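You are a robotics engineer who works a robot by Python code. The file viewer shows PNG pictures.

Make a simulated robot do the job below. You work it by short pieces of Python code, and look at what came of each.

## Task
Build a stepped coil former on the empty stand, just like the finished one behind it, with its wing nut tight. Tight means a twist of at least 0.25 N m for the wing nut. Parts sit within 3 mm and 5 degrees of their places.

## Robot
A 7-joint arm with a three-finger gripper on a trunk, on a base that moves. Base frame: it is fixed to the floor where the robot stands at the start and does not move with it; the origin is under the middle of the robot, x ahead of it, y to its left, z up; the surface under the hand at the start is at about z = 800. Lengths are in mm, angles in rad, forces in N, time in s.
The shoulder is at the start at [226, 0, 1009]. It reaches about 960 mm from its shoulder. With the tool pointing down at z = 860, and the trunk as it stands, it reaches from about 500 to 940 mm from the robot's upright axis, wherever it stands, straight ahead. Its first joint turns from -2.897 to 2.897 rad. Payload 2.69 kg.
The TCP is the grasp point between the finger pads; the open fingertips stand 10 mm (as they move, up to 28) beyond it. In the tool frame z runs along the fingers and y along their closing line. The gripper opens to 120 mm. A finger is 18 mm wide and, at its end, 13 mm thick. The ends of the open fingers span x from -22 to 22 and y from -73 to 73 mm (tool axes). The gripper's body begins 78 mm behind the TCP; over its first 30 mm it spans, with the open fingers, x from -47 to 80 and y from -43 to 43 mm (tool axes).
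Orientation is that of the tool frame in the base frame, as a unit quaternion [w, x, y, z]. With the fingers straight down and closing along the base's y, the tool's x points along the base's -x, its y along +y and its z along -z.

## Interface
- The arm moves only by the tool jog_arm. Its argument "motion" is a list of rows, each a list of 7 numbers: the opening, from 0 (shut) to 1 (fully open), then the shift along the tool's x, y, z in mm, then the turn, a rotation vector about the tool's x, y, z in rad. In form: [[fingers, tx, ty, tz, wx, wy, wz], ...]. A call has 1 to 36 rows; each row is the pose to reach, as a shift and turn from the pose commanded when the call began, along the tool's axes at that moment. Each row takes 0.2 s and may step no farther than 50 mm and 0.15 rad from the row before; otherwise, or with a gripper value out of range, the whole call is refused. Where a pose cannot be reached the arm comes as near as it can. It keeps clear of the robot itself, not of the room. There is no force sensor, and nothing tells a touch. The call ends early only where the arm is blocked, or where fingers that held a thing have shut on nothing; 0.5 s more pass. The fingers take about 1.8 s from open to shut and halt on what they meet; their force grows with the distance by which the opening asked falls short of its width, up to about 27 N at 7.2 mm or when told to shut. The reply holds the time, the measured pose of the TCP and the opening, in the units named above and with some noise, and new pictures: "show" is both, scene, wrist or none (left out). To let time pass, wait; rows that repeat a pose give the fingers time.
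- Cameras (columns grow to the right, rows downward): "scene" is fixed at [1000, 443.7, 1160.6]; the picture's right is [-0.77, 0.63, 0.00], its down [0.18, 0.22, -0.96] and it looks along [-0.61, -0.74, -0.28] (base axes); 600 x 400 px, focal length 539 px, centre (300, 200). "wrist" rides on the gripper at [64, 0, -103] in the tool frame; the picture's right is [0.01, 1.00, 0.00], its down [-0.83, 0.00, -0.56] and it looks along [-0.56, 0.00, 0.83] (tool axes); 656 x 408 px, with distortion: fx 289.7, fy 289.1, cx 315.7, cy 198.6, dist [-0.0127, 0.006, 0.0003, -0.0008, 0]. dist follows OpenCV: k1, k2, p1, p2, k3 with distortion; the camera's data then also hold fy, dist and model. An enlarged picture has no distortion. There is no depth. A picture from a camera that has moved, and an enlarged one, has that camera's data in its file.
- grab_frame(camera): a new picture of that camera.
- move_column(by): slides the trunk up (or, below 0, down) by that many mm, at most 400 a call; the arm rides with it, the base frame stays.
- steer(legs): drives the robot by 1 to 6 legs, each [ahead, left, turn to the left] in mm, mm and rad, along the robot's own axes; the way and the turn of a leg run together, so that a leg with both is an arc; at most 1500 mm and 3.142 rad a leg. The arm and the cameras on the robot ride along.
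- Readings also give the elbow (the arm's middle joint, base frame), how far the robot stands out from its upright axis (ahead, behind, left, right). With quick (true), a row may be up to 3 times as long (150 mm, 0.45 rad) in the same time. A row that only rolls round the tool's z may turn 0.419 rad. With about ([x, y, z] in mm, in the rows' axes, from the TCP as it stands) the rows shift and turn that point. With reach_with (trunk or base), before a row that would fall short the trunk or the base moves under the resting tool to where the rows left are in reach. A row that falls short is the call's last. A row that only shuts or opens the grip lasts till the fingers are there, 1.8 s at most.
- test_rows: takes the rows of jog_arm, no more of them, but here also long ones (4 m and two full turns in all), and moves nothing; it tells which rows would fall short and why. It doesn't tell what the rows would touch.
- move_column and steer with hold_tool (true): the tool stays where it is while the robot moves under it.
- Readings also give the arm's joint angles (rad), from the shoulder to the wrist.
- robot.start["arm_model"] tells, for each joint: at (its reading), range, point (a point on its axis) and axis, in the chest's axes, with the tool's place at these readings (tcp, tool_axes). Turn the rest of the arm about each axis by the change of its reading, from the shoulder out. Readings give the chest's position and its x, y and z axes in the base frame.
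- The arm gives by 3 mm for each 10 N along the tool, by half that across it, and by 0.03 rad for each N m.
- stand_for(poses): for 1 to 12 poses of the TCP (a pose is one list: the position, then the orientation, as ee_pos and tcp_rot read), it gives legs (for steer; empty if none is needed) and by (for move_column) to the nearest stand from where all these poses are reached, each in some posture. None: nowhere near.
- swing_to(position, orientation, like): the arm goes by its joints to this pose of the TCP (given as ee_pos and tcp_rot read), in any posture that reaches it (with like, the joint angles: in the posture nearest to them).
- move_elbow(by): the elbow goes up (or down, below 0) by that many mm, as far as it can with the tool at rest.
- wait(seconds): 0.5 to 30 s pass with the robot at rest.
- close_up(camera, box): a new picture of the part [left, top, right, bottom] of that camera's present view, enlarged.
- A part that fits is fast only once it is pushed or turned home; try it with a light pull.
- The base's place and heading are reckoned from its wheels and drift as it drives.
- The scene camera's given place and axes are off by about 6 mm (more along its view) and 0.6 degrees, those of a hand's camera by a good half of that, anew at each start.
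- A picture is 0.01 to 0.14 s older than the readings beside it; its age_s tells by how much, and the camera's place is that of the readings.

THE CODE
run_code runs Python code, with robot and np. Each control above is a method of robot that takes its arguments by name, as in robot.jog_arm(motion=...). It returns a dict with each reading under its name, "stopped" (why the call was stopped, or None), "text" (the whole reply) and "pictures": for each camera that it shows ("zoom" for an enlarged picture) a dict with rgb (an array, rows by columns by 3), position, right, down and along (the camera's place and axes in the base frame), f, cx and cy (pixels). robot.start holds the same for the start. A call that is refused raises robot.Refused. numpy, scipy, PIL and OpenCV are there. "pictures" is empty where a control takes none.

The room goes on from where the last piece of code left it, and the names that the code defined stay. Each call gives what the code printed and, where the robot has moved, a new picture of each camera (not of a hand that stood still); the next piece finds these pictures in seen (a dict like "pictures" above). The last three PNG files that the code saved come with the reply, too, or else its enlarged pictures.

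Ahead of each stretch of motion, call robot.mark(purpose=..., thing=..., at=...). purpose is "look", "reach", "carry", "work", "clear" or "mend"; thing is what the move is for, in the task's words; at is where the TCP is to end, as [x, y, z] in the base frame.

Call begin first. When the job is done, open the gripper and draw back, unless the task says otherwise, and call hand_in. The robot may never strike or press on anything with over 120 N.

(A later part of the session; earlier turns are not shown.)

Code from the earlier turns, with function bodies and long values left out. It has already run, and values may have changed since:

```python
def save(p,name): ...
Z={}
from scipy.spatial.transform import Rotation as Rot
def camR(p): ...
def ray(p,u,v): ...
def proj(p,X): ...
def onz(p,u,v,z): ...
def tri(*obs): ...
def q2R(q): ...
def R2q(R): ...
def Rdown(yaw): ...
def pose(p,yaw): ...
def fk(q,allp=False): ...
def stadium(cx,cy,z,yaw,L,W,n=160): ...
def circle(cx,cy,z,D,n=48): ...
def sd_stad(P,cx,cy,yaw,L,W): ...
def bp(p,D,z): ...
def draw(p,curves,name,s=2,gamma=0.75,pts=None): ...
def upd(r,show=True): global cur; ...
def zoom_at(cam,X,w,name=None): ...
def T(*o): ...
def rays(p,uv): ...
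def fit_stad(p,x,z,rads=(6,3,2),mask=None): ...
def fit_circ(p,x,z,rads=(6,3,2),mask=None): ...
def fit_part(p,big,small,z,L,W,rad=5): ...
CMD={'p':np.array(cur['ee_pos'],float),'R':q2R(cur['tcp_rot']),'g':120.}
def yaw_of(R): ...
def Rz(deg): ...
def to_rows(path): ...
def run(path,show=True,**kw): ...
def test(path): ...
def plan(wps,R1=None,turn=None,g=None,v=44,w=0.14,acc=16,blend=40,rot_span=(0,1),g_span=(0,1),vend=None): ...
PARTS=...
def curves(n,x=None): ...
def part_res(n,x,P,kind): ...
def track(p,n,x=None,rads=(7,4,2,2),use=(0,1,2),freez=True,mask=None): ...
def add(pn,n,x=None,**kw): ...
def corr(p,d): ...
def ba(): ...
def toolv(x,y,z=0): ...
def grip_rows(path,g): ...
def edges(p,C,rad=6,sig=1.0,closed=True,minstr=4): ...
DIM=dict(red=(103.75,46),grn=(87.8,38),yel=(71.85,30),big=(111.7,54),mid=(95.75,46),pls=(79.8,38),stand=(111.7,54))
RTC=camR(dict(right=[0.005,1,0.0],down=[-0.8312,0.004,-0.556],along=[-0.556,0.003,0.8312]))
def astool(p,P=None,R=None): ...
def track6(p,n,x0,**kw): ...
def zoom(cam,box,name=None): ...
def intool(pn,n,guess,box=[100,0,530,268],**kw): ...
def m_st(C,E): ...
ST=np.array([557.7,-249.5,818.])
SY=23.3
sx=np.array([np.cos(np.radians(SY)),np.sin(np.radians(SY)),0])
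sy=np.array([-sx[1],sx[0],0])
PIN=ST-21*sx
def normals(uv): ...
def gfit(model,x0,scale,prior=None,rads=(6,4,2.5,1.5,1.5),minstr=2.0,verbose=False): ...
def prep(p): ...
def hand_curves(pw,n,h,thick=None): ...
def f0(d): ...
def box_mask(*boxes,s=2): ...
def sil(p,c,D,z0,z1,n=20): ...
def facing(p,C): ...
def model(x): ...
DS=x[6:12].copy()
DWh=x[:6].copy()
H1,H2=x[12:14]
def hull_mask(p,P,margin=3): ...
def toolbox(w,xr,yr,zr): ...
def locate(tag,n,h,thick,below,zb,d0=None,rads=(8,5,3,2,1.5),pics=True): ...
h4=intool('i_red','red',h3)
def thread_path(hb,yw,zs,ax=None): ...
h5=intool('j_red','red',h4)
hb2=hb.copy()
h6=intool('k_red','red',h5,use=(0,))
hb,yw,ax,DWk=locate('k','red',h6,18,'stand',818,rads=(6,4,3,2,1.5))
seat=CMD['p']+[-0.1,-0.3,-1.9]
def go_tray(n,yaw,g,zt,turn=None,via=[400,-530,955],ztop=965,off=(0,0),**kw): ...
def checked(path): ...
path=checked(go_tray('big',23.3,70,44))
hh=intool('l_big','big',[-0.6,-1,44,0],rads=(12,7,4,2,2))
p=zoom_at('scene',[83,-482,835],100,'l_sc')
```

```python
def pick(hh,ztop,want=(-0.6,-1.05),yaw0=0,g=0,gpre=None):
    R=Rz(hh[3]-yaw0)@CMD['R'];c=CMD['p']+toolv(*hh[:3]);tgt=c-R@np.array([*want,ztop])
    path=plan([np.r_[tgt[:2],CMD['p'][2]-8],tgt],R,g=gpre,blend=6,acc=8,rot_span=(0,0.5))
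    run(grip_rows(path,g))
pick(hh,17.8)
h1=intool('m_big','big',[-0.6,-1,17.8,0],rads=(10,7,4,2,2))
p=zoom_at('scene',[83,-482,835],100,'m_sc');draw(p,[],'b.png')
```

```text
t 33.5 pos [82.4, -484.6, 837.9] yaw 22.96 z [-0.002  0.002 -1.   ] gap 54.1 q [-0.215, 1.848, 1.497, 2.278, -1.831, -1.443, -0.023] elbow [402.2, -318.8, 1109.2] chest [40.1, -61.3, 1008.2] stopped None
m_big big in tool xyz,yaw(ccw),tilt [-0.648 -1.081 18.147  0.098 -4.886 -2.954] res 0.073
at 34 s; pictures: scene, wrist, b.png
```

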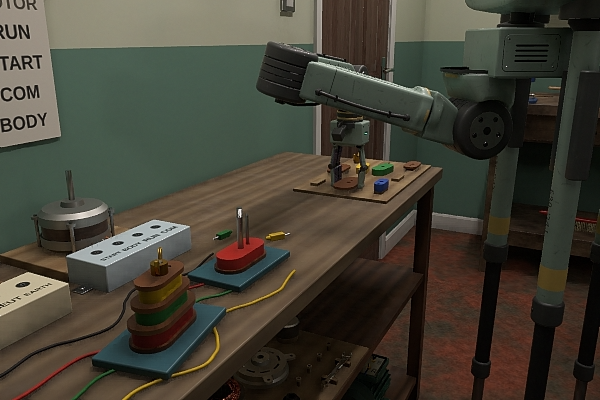

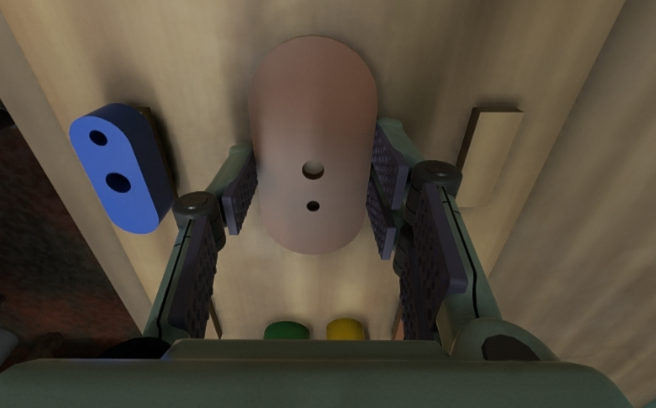

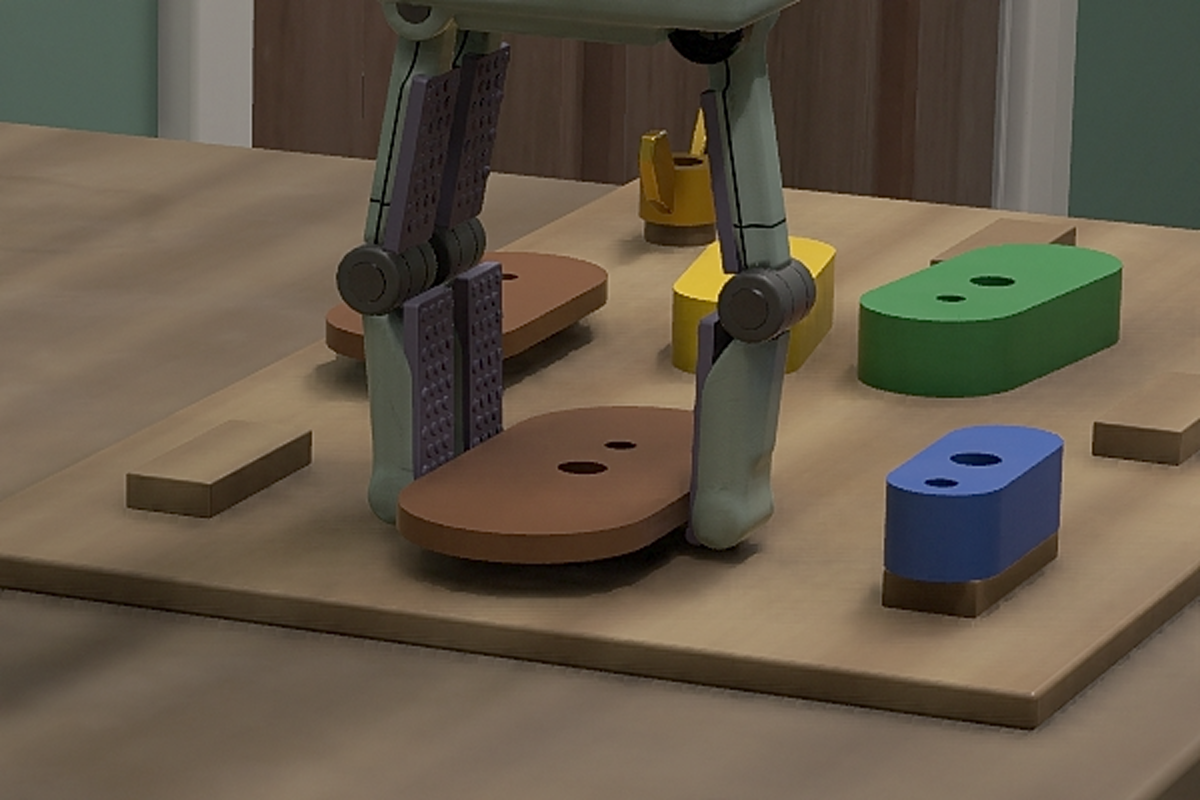

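```python
HOV=np.array([557.5,-249.3])
def go_stand(h,thick,yaw=None,turn=None,via=[420,-520,925],lift=55,clear=4.5):
    R=Rdown(SY-0.1-h[3] if yaw is None else yaw)
    d=R@np.array([h[0]+0.6,h[1]+1.07,0])
    hov=np.r_[HOV-d[:2],818+H1+clear+0.4+h[2]+thick]
    top=np.r_[hov[:2],max(hov[2]+12,954)];u=top-np.array(via,float);u[2]=0;u/=np.linalg.norm(u)
    return plan([CMD['p']+[0,0,lift],via,top-110*u,top,hov],R,turn=turn,blend=[25,220,30,10],rot_span=(0.06,0.92),v=38,acc=11)
path=checked(go_stand(h1,6));print(np.array([p for p,_,_ in path])[-8:])
robot.mark(purpose='carry',thing='large plate',at=[557.5,-249.3,860])
r=run(path)
if not r['stopped']:
    h2=intool('n_big','big',h1)
    hb,yw,ax,DW=locate('n','big',h2,6,'red',836,rads=(5,4,3,2,1.5))
```

```text
22 every row is in reach
[[ 477.885 -406.078  944.137]
 [ 494.356 -373.66   949.582]
 [ 510.918 -341.065  953.348]
 [ 527.567 -308.297  954.   ]
 [ 543.464 -277.012  954.   ]
 [ 555.092 -254.127  953.305]
 [ 557.548 -249.292  940.133]
 [ 557.548 -249.292  934.984]]
t 38.4 pos [558.7, -249.5, 934.0] yaw 22.96 z [-0.002  0.002 -1.   ] gap 54.1 q [-1.395, 1.782, 1.304, 1.859, -1.855, -1.761, 1.515] elbow [404.9, 72.1, 1092.2] chest [40.1, -61.3, 1008.0] stopped None
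n_big big in tool xyz,yaw(ccw),tilt [-0.632 -1.076 18.135  0.109 -5.473 -3.071] res 0.081
[(13, 0.21), (103, 0.12), (48, 0.08), (48, 0.07), (40, 0.06)]
corr [ 1.768 -1.647  0.452 -3.877 -6.245 -1.672] sd [0.123 0.092 0.055 0.5   1.005 1.471]
hole bottom - rod base [-0.211  0.394 91.822] yaw err -0.21 axis [ 0.001 -0.     1.   ]
at 38 s; pictures: scene, wrist, a.png, b.png
```

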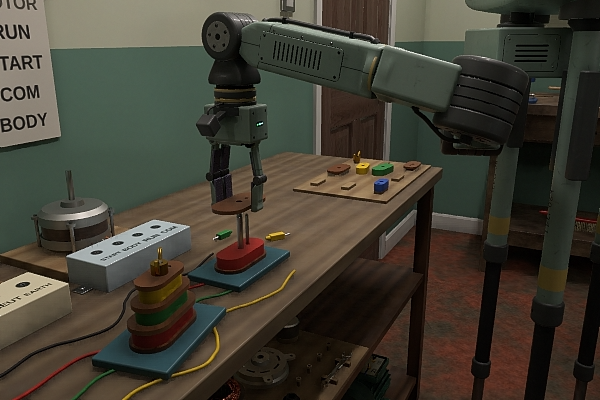

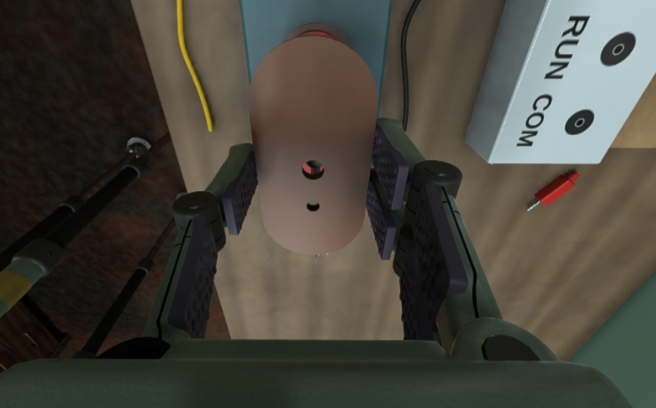

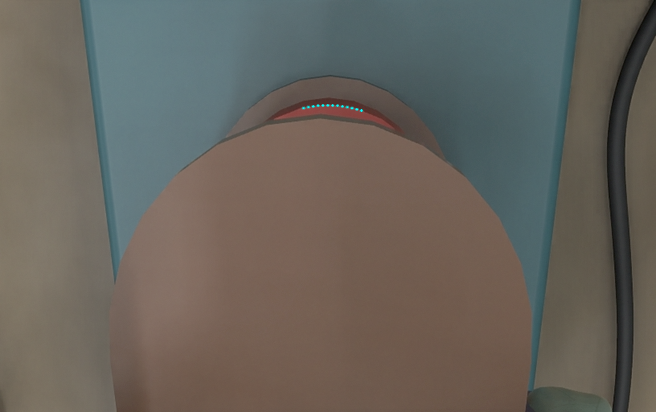

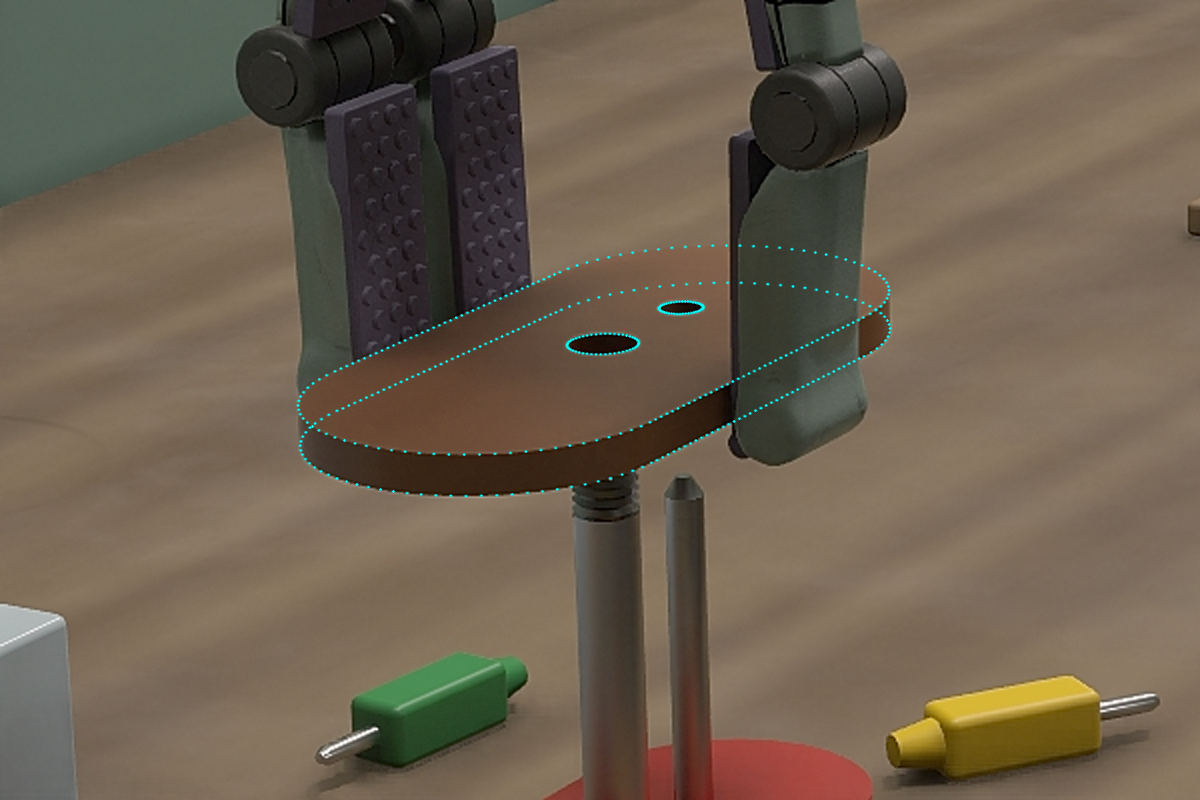

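```python
hb_,yw_,_,_=locate('n2','big',h2,6,'stand',818,rads=(4,3,2,1.5),pics=False)
hb=(hb+hb_)/2
def thread(n,h,hb,yw,thick,zseat,below,zb,tag,zs=[90.5,88.5,86.5,84,81,78]):
    run(thread_path(hb,yw,zs))
    h2=intool(tag+'_h',n,h,use=(0,2))
    assert abs(h2[2]-h[2])<0.6 and abs(h2[5]-h[5])<12,'shifted'
    hb,yw,ax,d=locate(tag,n,h2,thick,below,zb,rads=(6,4,3,2,1.5))
    assert abs(hb[2]-818-zs[-1])<2.5 and np.hypot(*(hb-ST)[:2])<1.0,'not in'
    hb2=hb.copy();hb2[:2]=ST[:2]+0.7*(hb[:2]-ST[:2])
    L=66-zseat;m=max(int(np.ceil(L/6.5)),1);u=np.arange(1,m+1)/m
    down=[74,70,66]+(list(66-L*(0.35*u*(2-u)+0.65*u*u*(3-2*u))) if L>1 else [])
    run(thread_path(hb2,yw,down))
    h3=intool(tag+'_h2',n,h2,use=(0,))
    hb,yw,ax,d=locate(tag+'2',n,h3,thick,below,zb,rads=(6,4,3,2,1.5))
    print('above seat',hb[2]-818-zseat);return hb,h3
hb,h3=thread('big',h2,hb,yw,6,18,'stand',818,'o')
```

```text
[(49, 0.24), (102, 0.15), (48, 0.06), (48, 0.06), (41, 0.09)]
corr [ 1.478 -1.877  0.073 -3.734 -6.313 -1.922] sd [0.12  0.09  0.052 0.464 0.981 1.209]
hole bottom - rod base [ 0.053  0.839 92.   ] yaw err -0.20 axis [ 0.001 -0.     1.   ]
t 40.0 pos [557.6, -250.2, 920.4] yaw 23.43 z [-0.002  0.002 -1.   ] gap 54.1 q [-1.395, 1.761, 1.323, 1.876, -1.833, -1.745, 1.497] elbow [409.5, 71.2, 1085.2] chest [40.1, -61.3, 1008.1] stopped None
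o_h big in tool xyz,yaw(ccw),tilt [-0.63  -1.068 18.172  0.104 -3.112 -1.943] res 0.086
[(47, 0.21), (102, 0.18), (34, 0.26), (48, 0.1), (40, 0.09)]
corr [ 1.042 -0.872  0.1   -2.881 -2.78  -5.668] sd [0.122 0.09  0.052 0.494 0.993 1.214]
hole bottom - rod base [-0.56  -0.077 78.529] yaw err 0.30 axis [ 0.002 -0.002  1.   ]
t 42.4 pos [558.3, -250.4, 861.4] yaw 22.96 z [-0.     0.002 -1.   ] gap 54.1 q [-1.407, 1.696, 1.428, 1.929, -1.74, -1.662, 1.496] elbow [410.2, 74.4, 1057.3] chest [40.0, -61.3, 1007.8] stopped None
o_h2 big in tool xyz,yaw(ccw),tilt [-0.596 -1.078 18.179  0.08  -3.826 -1.895] res 0.085
[(17, 0.52), (94, 0.1), (32, 0.19), (33, 0.17), (41, 0.1)]
corr [ 1.99   0.05   0.121 -0.806 -3.93  -1.386] sd [0.132 0.101 0.052 0.727 1.078 1.575]
hole bottom - rod base [-0.267 -0.99  18.35 ] yaw err -0.26 axis [-0.001 -0.001  1.   ]
above seat 0.35022348193342623
at 42 s; pictures: scene, wrist, a.png, b.png
```

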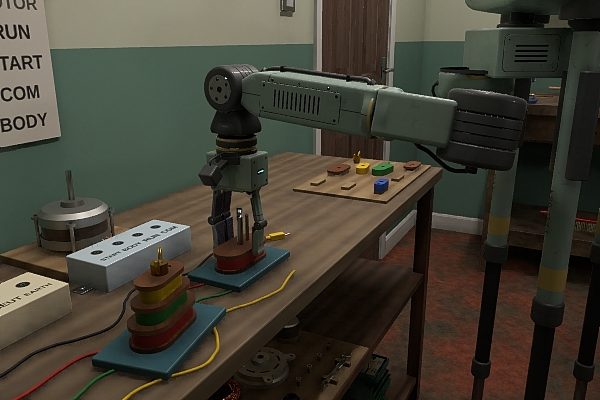

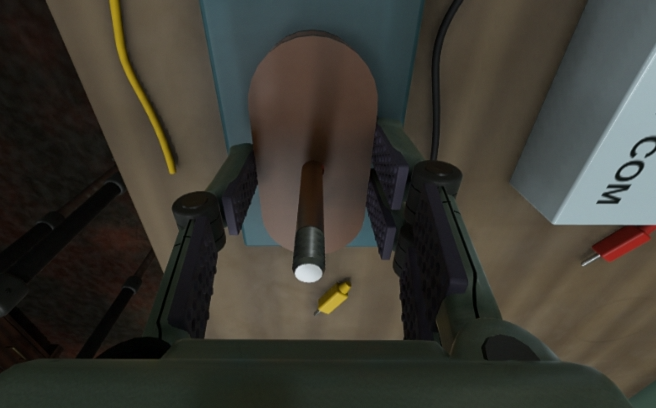

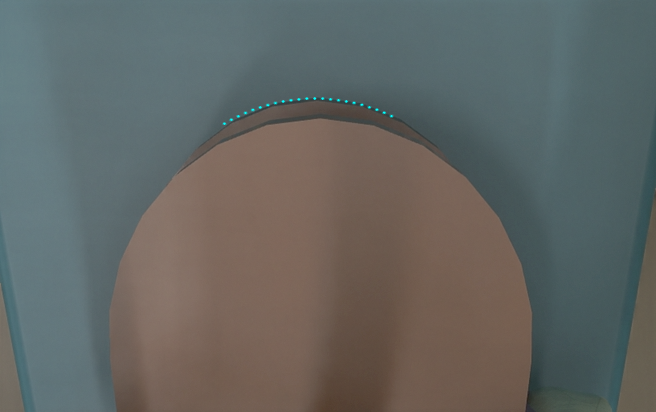

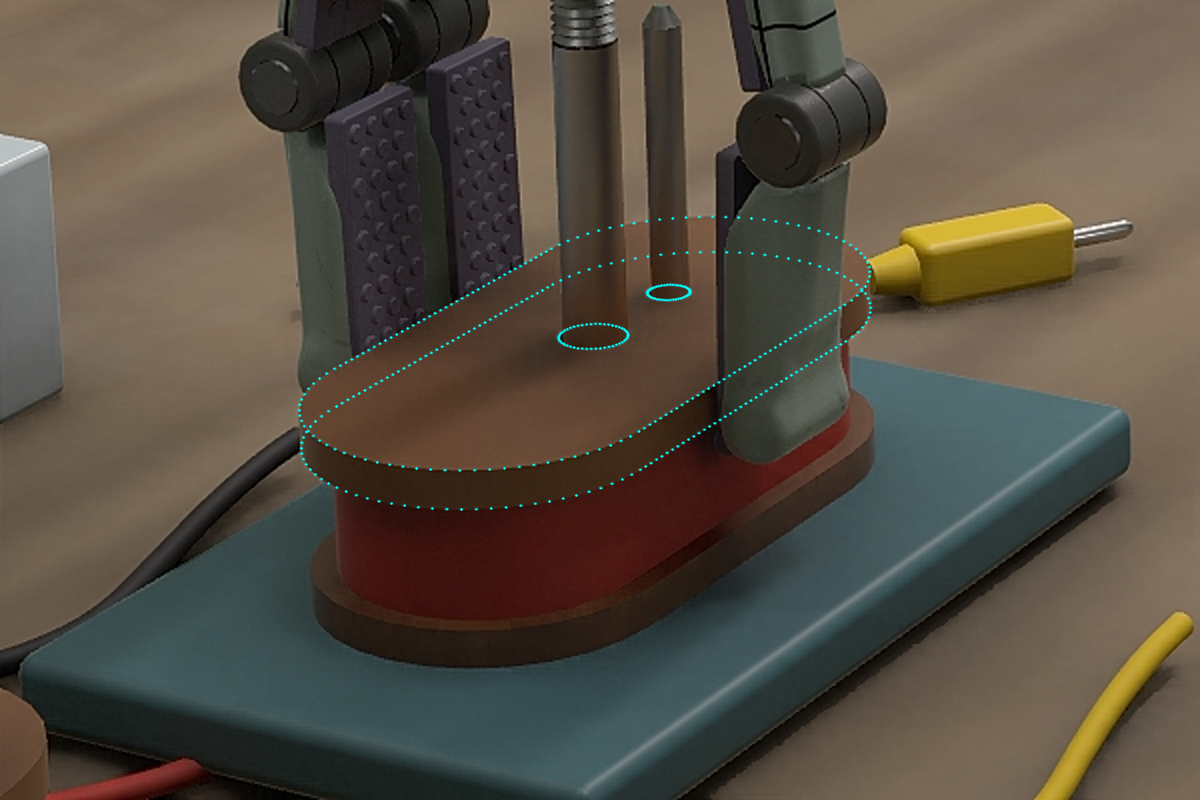

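```python
PARTS['grn']=[-99.3,-532.5,823.6,195.25]
CMD['g']=66
path=go_tray('grn',195.25,46,44,turn=-188)
print(len(path));test(path)
CMD['g']=0
```

```text
32
would fall short: row 28, 29, 30, 31, 32 (row 28: joint 2, 7 at its end (1 is at the shoulder); short by 2.0 mm and 0.087 rad; another posture of the arm reaches the last pose; with reach_with the robot looks for a place from which the rows are in reach)
at 42 s; pictures: scene, wrist
```

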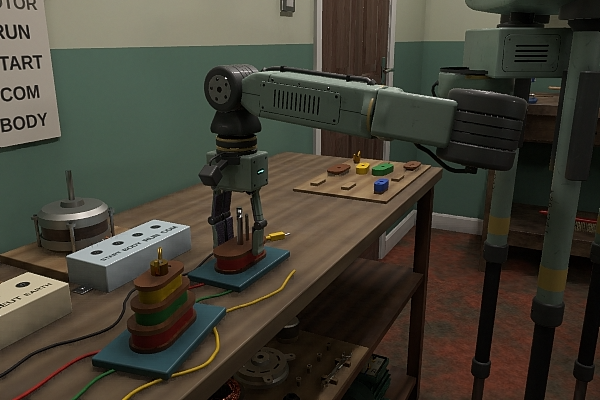

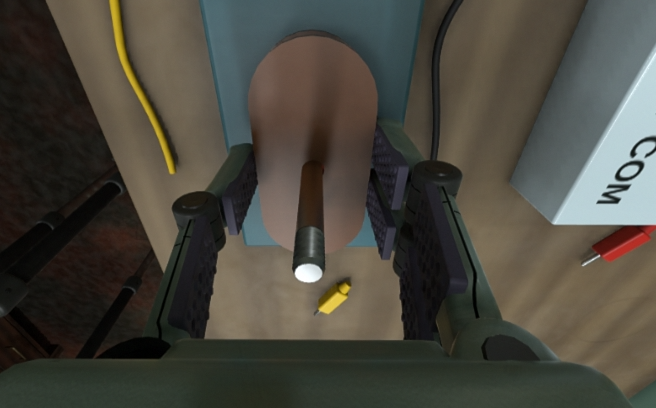

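```python
G=np.array([-98.275,-533.311,195.219]);Y=np.array([-65.536,-578.047,33.448]);M_=np.array([-7.194,-613.809,23.304])
def clearance(c,yaw,s,g,other,dim):
    R=Rdown(yaw);P=np.array([[x,y,0] for x in np.linspace(s-22,s+22,23) for y in (g/2,g/2+13)]+[[x,-y,0] for x in np.linspace(s-9,s+9,9) for y in (g/2,g/2+13)])@R.T+[c[0],c[1],0]
    return sd_stad(P,*other,*dim).min()
for s in (0,-6,-8,-10,-12): print(s,[round(clearance(G,15.2,s,g,Y,DIM['yel']),1) for g in (42,44,46)])
print('mid vs yellow',[round(clearance(M_,23.3,0,g,Y,DIM['yel']),1) for g in (54,58,62)])
```

```text
0 [np.float64(1.2), np.float64(0.2), np.float64(-0.7)]
-6 [np.float64(3.1), np.float64(2.1), np.float64(1.2)]
-8 [np.float64(3.7), np.float64(2.7), np.float64(1.8)]
-10 [np.float64(4.3), np.float64(3.4), np.float64(2.4)]
-12 [np.float64(5.0), np.float64(4.0), np.float64(3.1)]
mid vs yellow [np.float64(6.9), np.float64(5.2), np.float64(3.5)]
at 42 s; pictures: none, as the robot has not moved
```

```python
robot.mark(purpose='clear',thing='large plate',at=[557.5,-249.5,955])
run([(CMD['p']+[0,0,-0.2],CMD['R'],66)],show=False)
path=checked(go_tray('grn',15.25,44,40,off=(-11.8,0)))
robot.mark(purpose='reach',thing='green block',at=[-110,-536,838])
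run(path)
hh=intool('p_grn','grn',[10.6,-1,40,0],rads=(12,7,4,2,2)) if False else None
# the green block's small hole points the other way: its yaw in the tool is 180
hh=intool('p_grn','grn',[10.6,-1,40,180],rads=(12,7,4,2,2))
draw(astool(Z['p_grn'],np.zeros(3),Rdown(0)),curves('grn',[hh[0],-hh[1],-hh[2],hh[3]]),'c.png')
p=zoom_at('scene',ST+[0,0,30],110,'p_st');draw(corr(p,DS),curves('big',[*ST[:2],842,SY]),'a.png',s=1)
p=zoom_at('scene',[-99,-532,835],100,'p_sc');draw(p,[],'b.png')
```

```text
25 every row is in reach
t 48.7 pos [-111.1, -536.5, 863.9] yaw 15.51 z [-0.002 -0.002 -1.   ] gap 45.1 q [0.394, 1.847, 1.525, 1.897, -1.843, -1.524, -0.126] elbow [238.0, -451.8, 1106.7] chest [39.9, -61.6, 1008.1] stopped None
p_grn grn in tool xyz,yaw(ccw),tilt [ 11.244  -0.824  40.319 179.818   3.633  -7.456] res 0.043
at 49 s; pictures: scene, wrist, c.png, a.png, b.png
```

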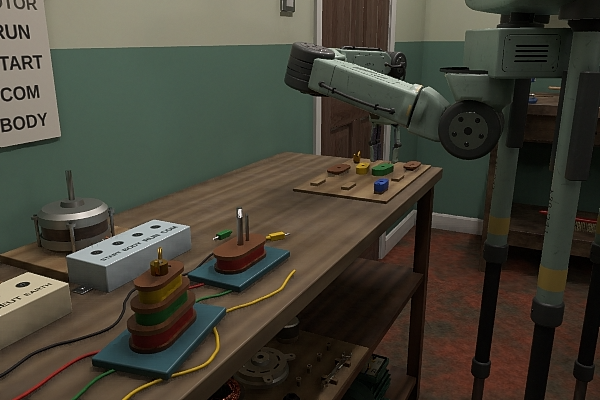

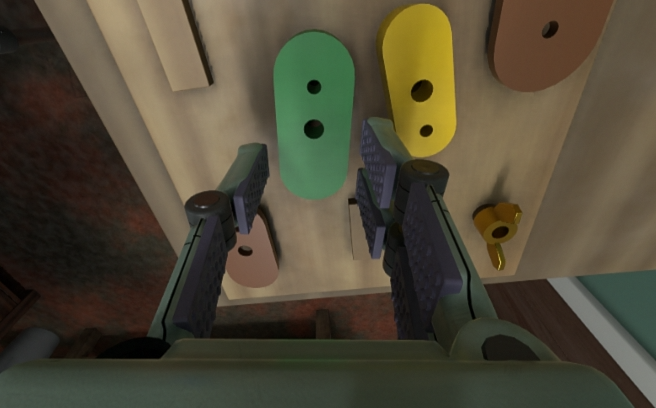

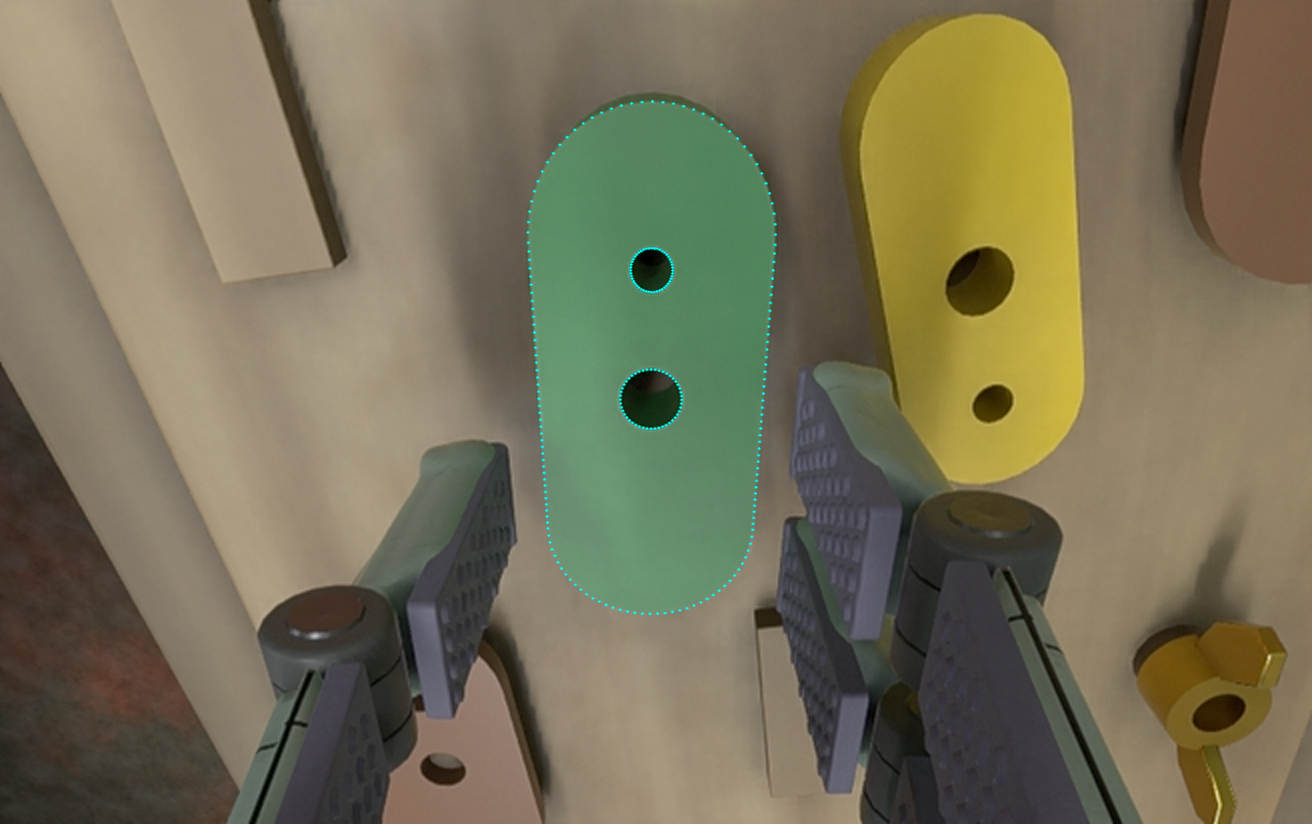

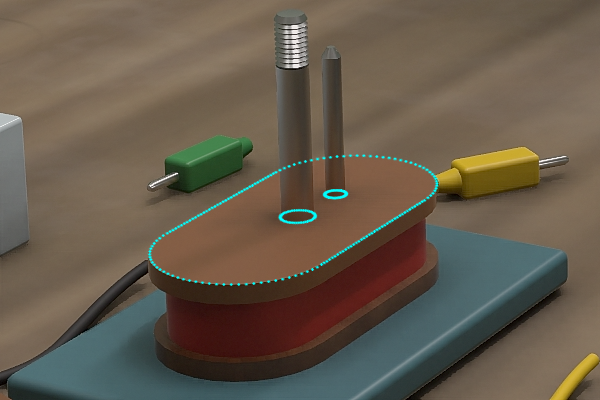

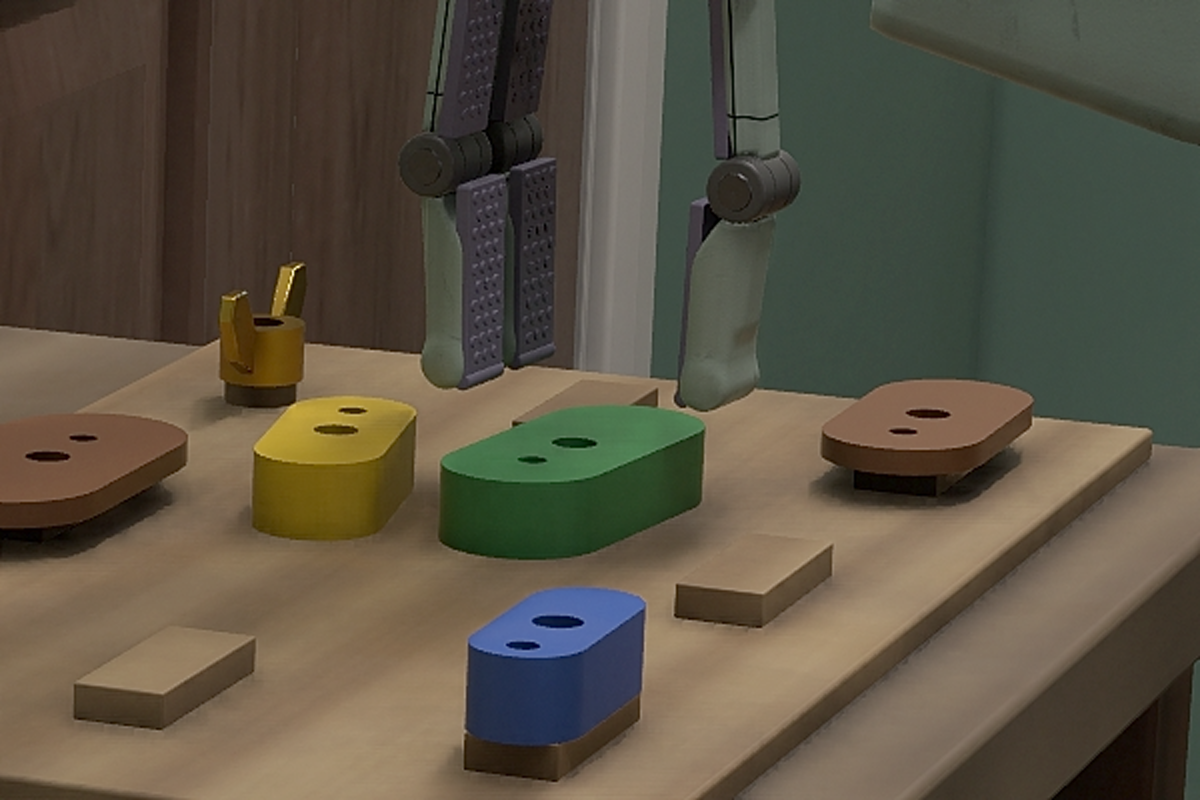

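```python
p=zoom('wrist',[435,195,560,273],'p_nut');draw(p,[],'a.png')
pick(hh,14.8,want=(10.8,-0.8),yaw0=180)
h1=intool('q_grn','grn',[10.8,-1,14.8,180],rads=(10,7,4,2,2))
p=zoom_at('scene',[-99,-532,835],100,'q_sc');draw(p,[],'b.png')
```

```text
t 50.4 pos [-110.2, -537.3, 838.2] yaw 15.06 z [-0.001 -0.004 -1.   ] gap 38.2 q [0.396, 1.808, 1.564, 1.911, -1.794, -1.497, -0.127] elbow [243.6, -452.9, 1089.8] chest [39.9, -61.6, 1008.1] stopped None
q_grn grn in tool xyz,yaw(ccw),tilt [ 10.523  -1.091  14.869 180.411  -1.88   -7.352] res 0.050
at 50 s; pictures: scene, wrist, a.png, b.png
```

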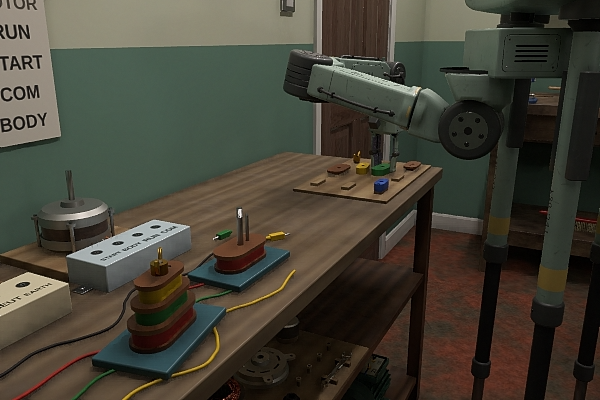

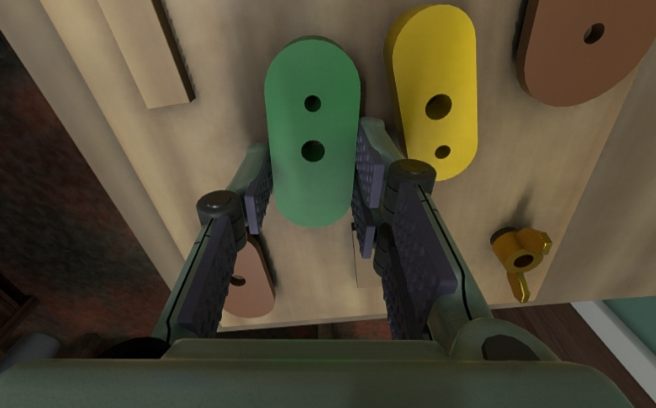

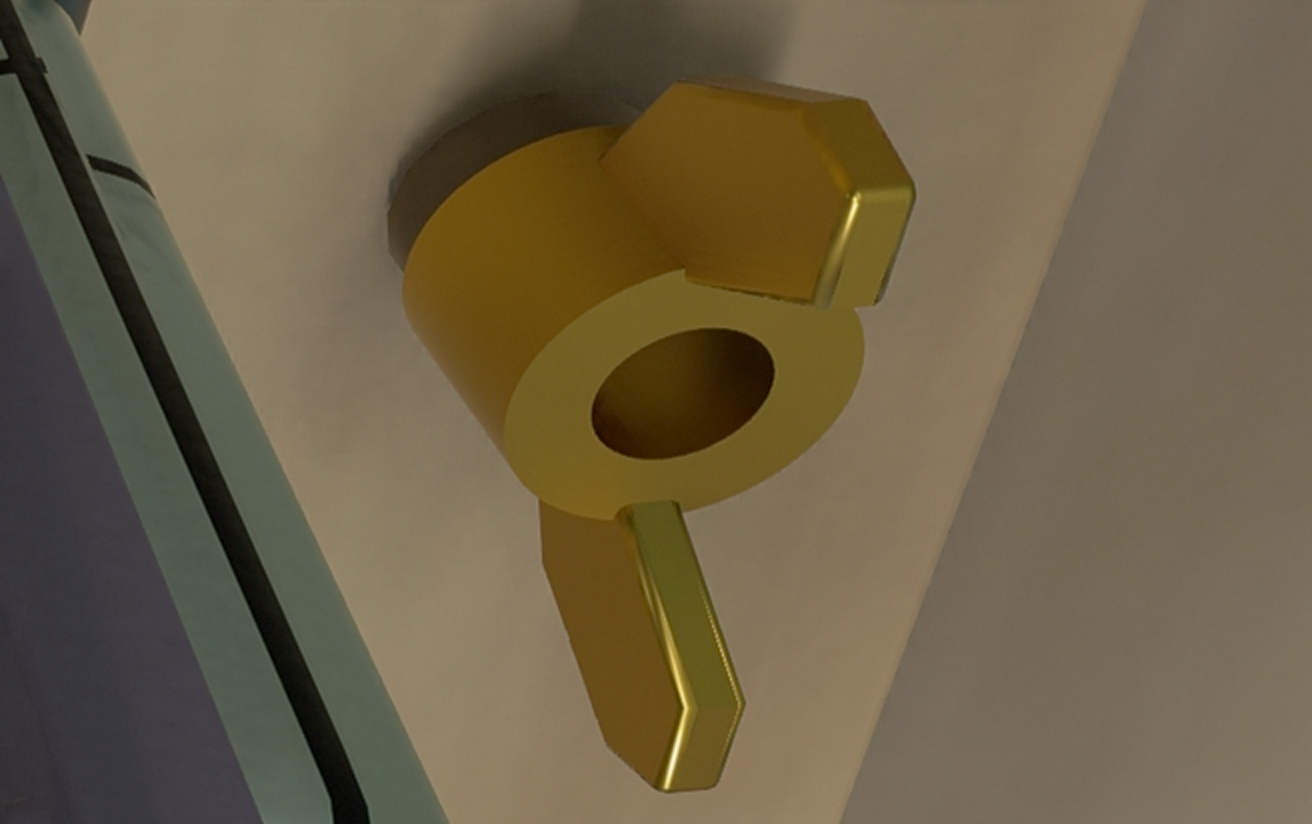

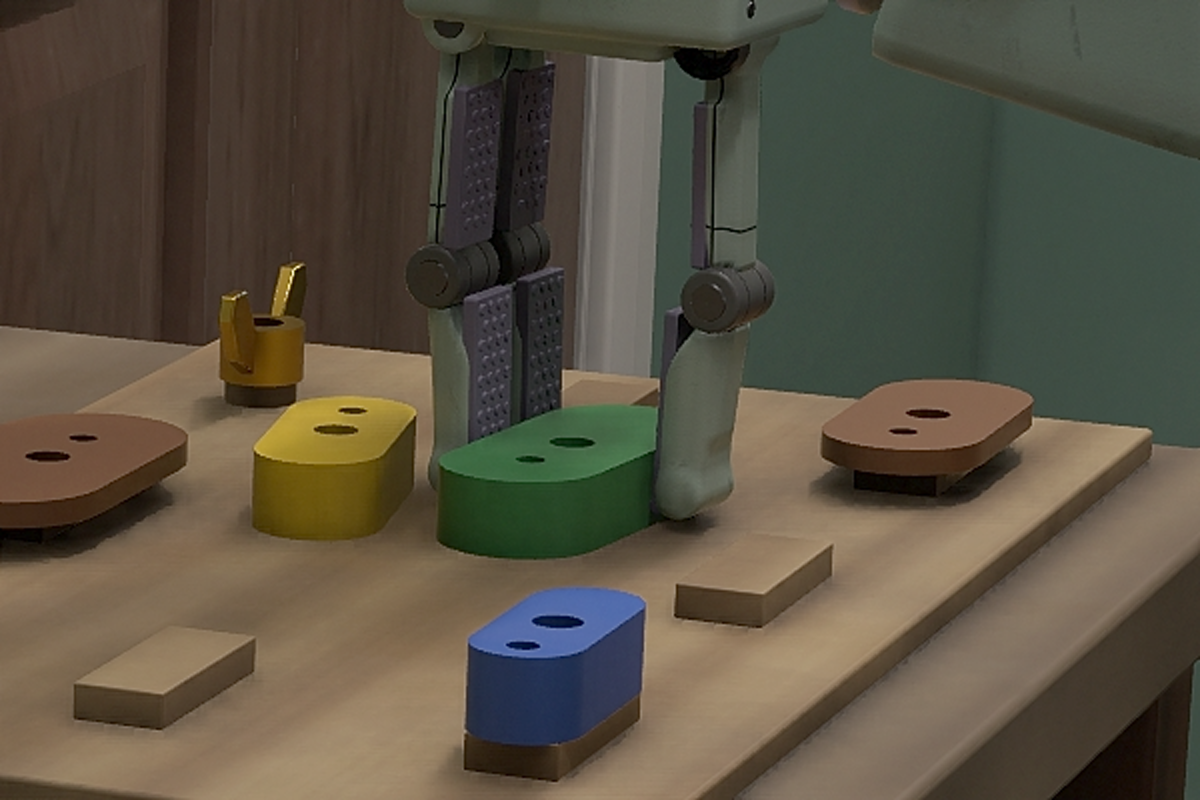

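```python
path=checked(go_stand(h1,18,turn=187,lift=62,clear=5))
robot.mark(purpose='carry',thing='green block',at=[568,-245,875])
r=run(path)
if not r['stopped']:
    h2=intool('r_grn','grn',h1)
    pw=zoom('wrist',[170,0,470,187],'r_w');psc=zoom('scene',[180,165,300,245],'r_sc')
    w=corr(astool(pw),DW);hc=hand_curves(w,'grn',h2,18)
    draw(w,[stadium(*ST[:2],842,SY,*DIM['big'])],'a.png');draw(corr(psc,DS),hc[:2]+[circle(*ST[:2],818+H1,7.9)],'b.png')
```

```text
32 would fall short: row 27, 28, 29, 30, 31, 32 (row 27: joint 6, 7 at its end (1 is at the shoulder); short by 10.0 mm and 1.466 rad; another posture of the arm reaches the last pose; with reach_with the robot looks for a place from which the rows are in reach)
Traceback (most recent call last):
  File "code39", line 2, in <module>
    path=checked(go_stand(h1,18,turn=187,lift=62,clear=5))
  File "code31", line 10, in checked
    t=robot.test_rows(motion=to_rows(path))['text'];print(len(path),t);assert t.startswith('every');return path
                                                                              ~~~~~~~~~~~~^^^^^^^^^
AssertionError
at 50 s; pictures: scene, wrist
```

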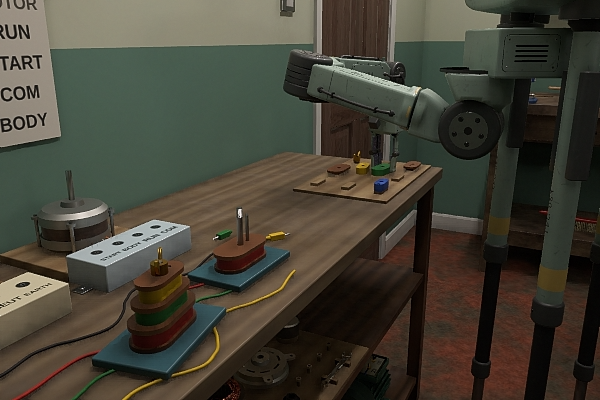

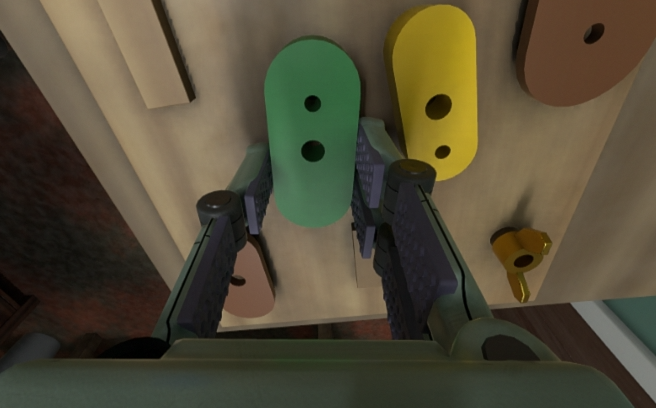

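```python
def to_rows(path):
    rows=[];prev=np.zeros(3)
    for p,R,g in path:
        v=Rot.from_matrix(CMD['R'].T@R).as_rotvec();a=np.linalg.norm(v)
        if a>1e-9: v=min([v*(a+2*np.pi*k)/a for k in (-2,-1,0,1)],key=lambda c:np.linalg.norm(c-prev))
        prev=v;rows.append([float(np.clip(g/120,0,1)),*map(float,CMD['R'].T@(p-CMD['p'])),*map(float,v)])
    return rows
path=checked(go_stand(h1,18,turn=187,lift=62,clear=5))
robot.mark(purpose='carry',thing='green block',at=[568,-245,875])
r=run(path)
if not r['stopped']:
    h2=intool('r_grn','grn',h1)
    pw=zoom('wrist',[170,0,470,187],'r_w');psc=zoom('scene',[180,165,300,245],'r_sc')
    w=corr(astool(pw),DW);hc=hand_curves(w,'grn',h2,18)
    draw(w,[stadium(*ST[:2],842,SY,*DIM['big'])],'a.png');draw(corr(psc,DS),hc[:2]+[circle(*ST[:2],818+H1,7.9)],'b.png')
```

```text
32 every row is in reach
t 57.1 pos [567.0, -246.0, 946.2] yaw -157.16 z [ 0.005  0.003 -1.   ] gap 38.2 q [-1.41, 1.885, 1.36, 1.819, -1.925, -1.688, -1.567] elbow [399.3, 67.5, 1126.6] chest [39.9, -61.7, 1008.3] stopped None
r_grn grn in tool xyz,yaw(ccw),tilt [ 10.532  -1.106  14.894 180.382  -1.266  -4.088] res 0.070
at 57 s; pictures: scene, wrist, a.png, b.png
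```

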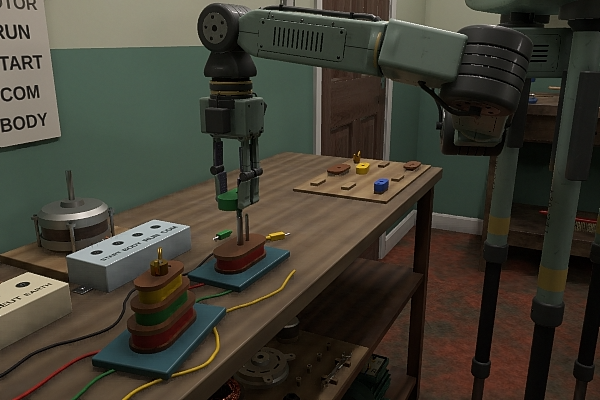

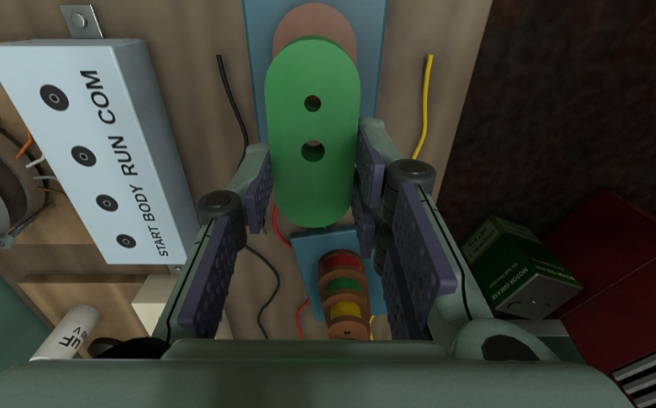

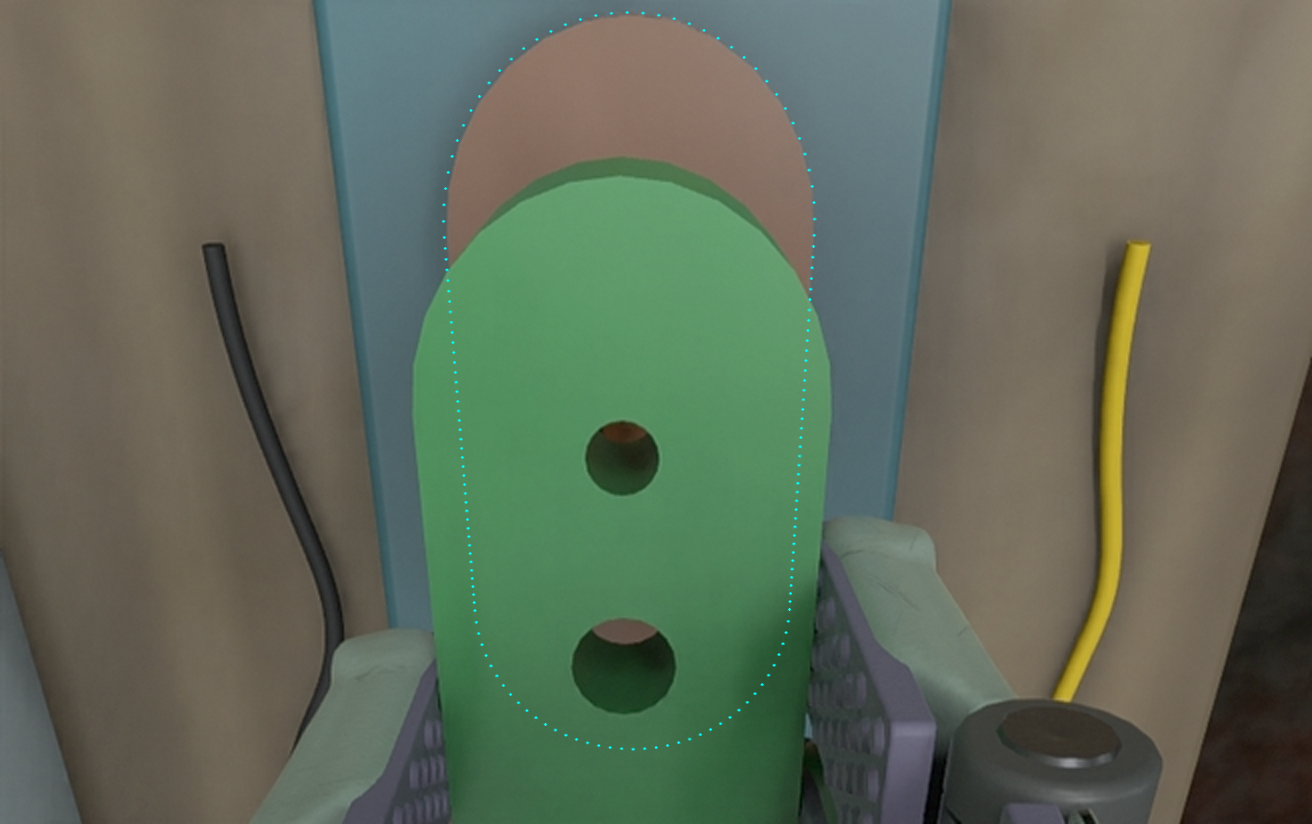

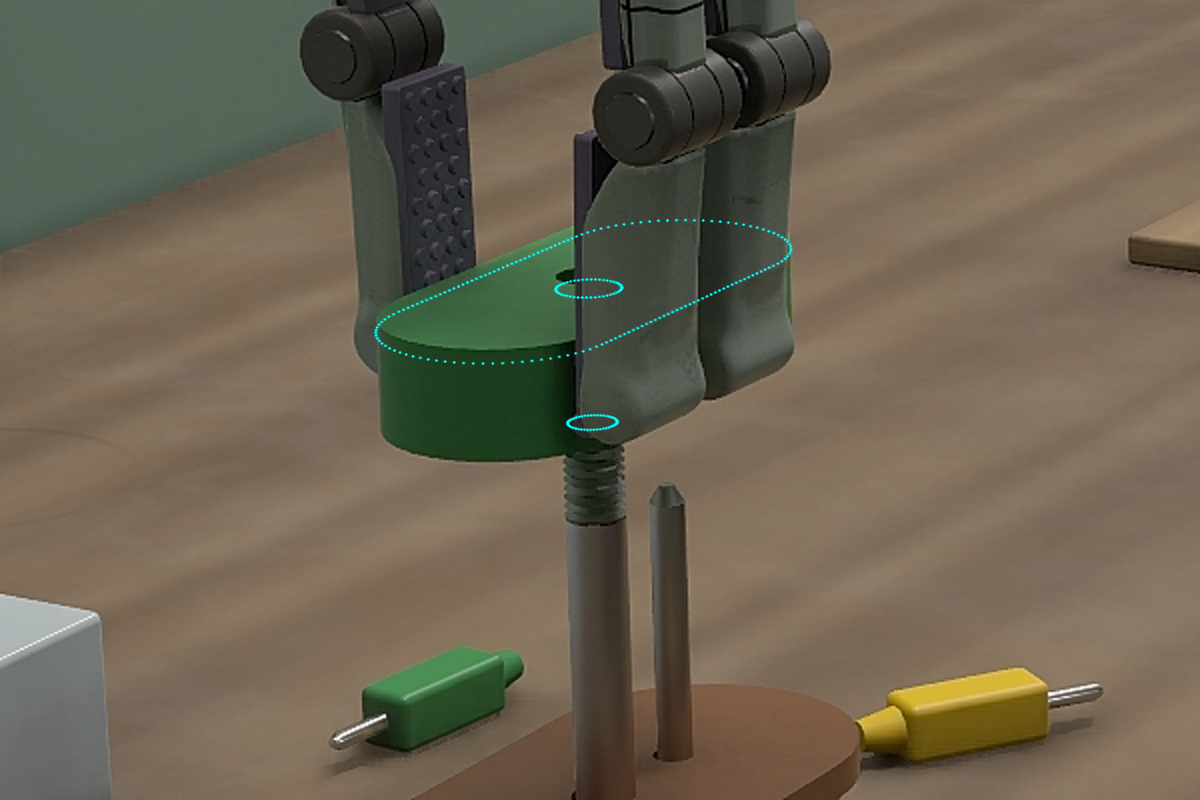

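```python
# side edges of the stand's teal base, from the earlier well-located view
def side(y,x0,x1,z=810.0,n=40): return np.array([ST[:2]+t*sx[:2]+y*sy[:2] for t in np.linspace(x0,x1,n)]).tolist() and np.c_[np.array([ST[:2]+t*sx[:2]+y*sy[:2] for t in np.linspace(x0,x1,n)]),np.full(n,z)]
for pn,d in (('i_w',np.array([2.503,-0.924,-0.088,-2.597e-3,-4.984e-3,-5.651e-3])),('n2_w',np.array([1.478,-1.877,0.073,-3.734e-3,-6.313e-3,-1.922e-3])),('h_st',DWh)):
    w=corr(astool(Z[pn]),d)
    for y in (50,-50):
        C=side(y,-10,55);E,ok=edges(w,C,5,closed=False);P=bp(w,rays(w,E[ok]),810)-ST
        print(pn,y,ok.sum(),np.median(P@sy).round(2),np.polyfit(P@sx,P@sy,1)*[57.3,1])
def below_off(pn,n,z):
    a=corr(prep(Z[pn]),DS);m=hull_mask(a,np.array([ST+[6,-6,0],PIN+[-5,5,0],ST+[6,-6,90],PIN+[-5,5,90]])+[0,0,z-818])
    x,sd=gfit(lambda x:[(a,stadium(ST[0]+x[0],ST[1]+x[1],z+x[2],SY+x[3],*DIM[n]),m)],np.zeros(4),[1]*4,lambda x:x/[.5,.5,.1,1],rads=(4,2,1.5));return x
print('big plate on the stand',below_off('p_st','big',842),'red',below_off('l_st','red',836))
```

```text
i_w 50 40 49.71 [ 0.085 49.672]
i_w -50 40 -49.71 [  0.079 -49.744]
n2_w 50 25 49.75 [ 0.191 49.621]
n2_w -50 39 -49.69 [  0.01 -49.7 ]
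h_st 50 40 49.79 [ 0.126 49.732]
h_st -50 19 -49.28 [ -0.097 -49.211]
big plate on the stand [ 0.403 -0.104  0.021 -0.249] red [ 0.151  0.579 -0.013 -0.173]
at 57 s; pictures: none, as the robot has not moved
```

```python
BOFF={'stand':np.zeros(4),'big':below_off('p_st','big',842)}
def locate(tag,n,h,thick,below,zb,d0=None,rads=(8,5,3,2,1.5),pics=True):
    d0=DW if d0 is None else d0
    pw=prep(zoom('wrist',[215,0,415,125],tag+'_w'));q=astool(pw);hc=hand_curves(corr(q,d0),n,h,thick)
    a=corr(prep(zoom_at('scene',hc[1].mean(0)-[0,0,8],110,tag+'_sc')),DS)
    w0_=corr(q,d0);W=DIM[n][1]/2
    Rt=camR(w0_)@RTC.T;near=np.sign((a['position']-CMD['p'])@Rt[:,1])
    fm=hull_mask(a,toolbox(w0_,(-12,10) if near<0 else (-25,23),(near*W-1,near*(W+15)-1),(-30,31)))
    bo=BOFF[below];pl=stadium(ST[0]+bo[0],ST[1]+bo[1],zb,SY+bo[3],*DIM[below],n=320)
    hm=hull_mask(w0_,np.r_[hc[0],hc[3]],6)
    m1=hm(proj(w0_,pl))&((pl-ST)@Rt[:,0]>0)
    sg=np.sign(Rt[:,0]@sx);sides=[side(y,sg*-10,sg*55) for y in (49.72,-49.72)];sm=[hm(proj(w0_,C)) for C in sides]
    ms=[fm(proj(a,hc[0])),fm(proj(a,hc[1])),fm(proj(a,hc[2])),fm(proj(a,hc[3]))&(facing(a,hc[3])>0.2)]
    def model(x):
        w=corr(q,x);hc=hand_curves(w,n,h,thick)
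        i=proj(a,hc[0])[:,0].argmin();e=np.linspace(hc[0][i],hc[3][i],int(thick)+4)[2:-2]
        return [(w,pl,m1),(w,sides[0],sm[0]),(w,sides[1],sm[1])]+[(a,hc[i],ms[i]) for i in range(4)]+[(a,e,None)]
    x,sd=gfit(model,d0,[1,1,1,.003,.003,.003],lambda x:np.r_[(x-d0)[:3]/3,(x-d0)[3:]/.004],rads=rads,verbose=True)
    w=corr(q,x);hc=hand_curves(w,n,h,thick);ht=hc[1].mean(0);hb=hc[4].mean(0);hs=hc[5].mean(0);yw=np.degrees(np.arctan2(*(hb-hs)[1::-1]));ax=(ht-hb)/thick
    print('corr',x*[1,1,1,1e3,1e3,1e3],'sd',sd*[1,1,1,1e3,1e3,1e3]);print('hole bottom - rod base',hb-ST,'yaw err %.2f'%(yw-SY),'axis',ax)
    if pics: draw(w,[pl[m1]]+sides,'a.png',s=1);draw(a,hc[:4],'b.png')
    return hb,yw,ax,x
d0=DW.copy();d0[:3]+=camR(astool(pw)).T@np.array([0,0,2.2])
hb,yw,ax,DWr=locate('r','grn',h2,18,'big',842,d0=d0,rads=(6,4,3,2,1.5))
p=zoom('wrist',[270,235,430,345],'r_fin');draw(p,[],'c.png')
```

```text
[(89, 0.29), (40, 0.05), (40, 0.1), (68, 0.11), (0, None), (0, None), (24, 0.09), (9, 0.2)]
corr [ 1.485 -1.432 -1.486 -7.672 -4.802 -4.099] sd [0.114 0.134 0.026 0.591 0.623 0.595]
hole bottom - rod base [-0.469 -0.341 94.179] yaw err -0.09 axis [-0.005  0.003  1.   ]
at 57 s; pictures: a.png, b.png, c.png
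```

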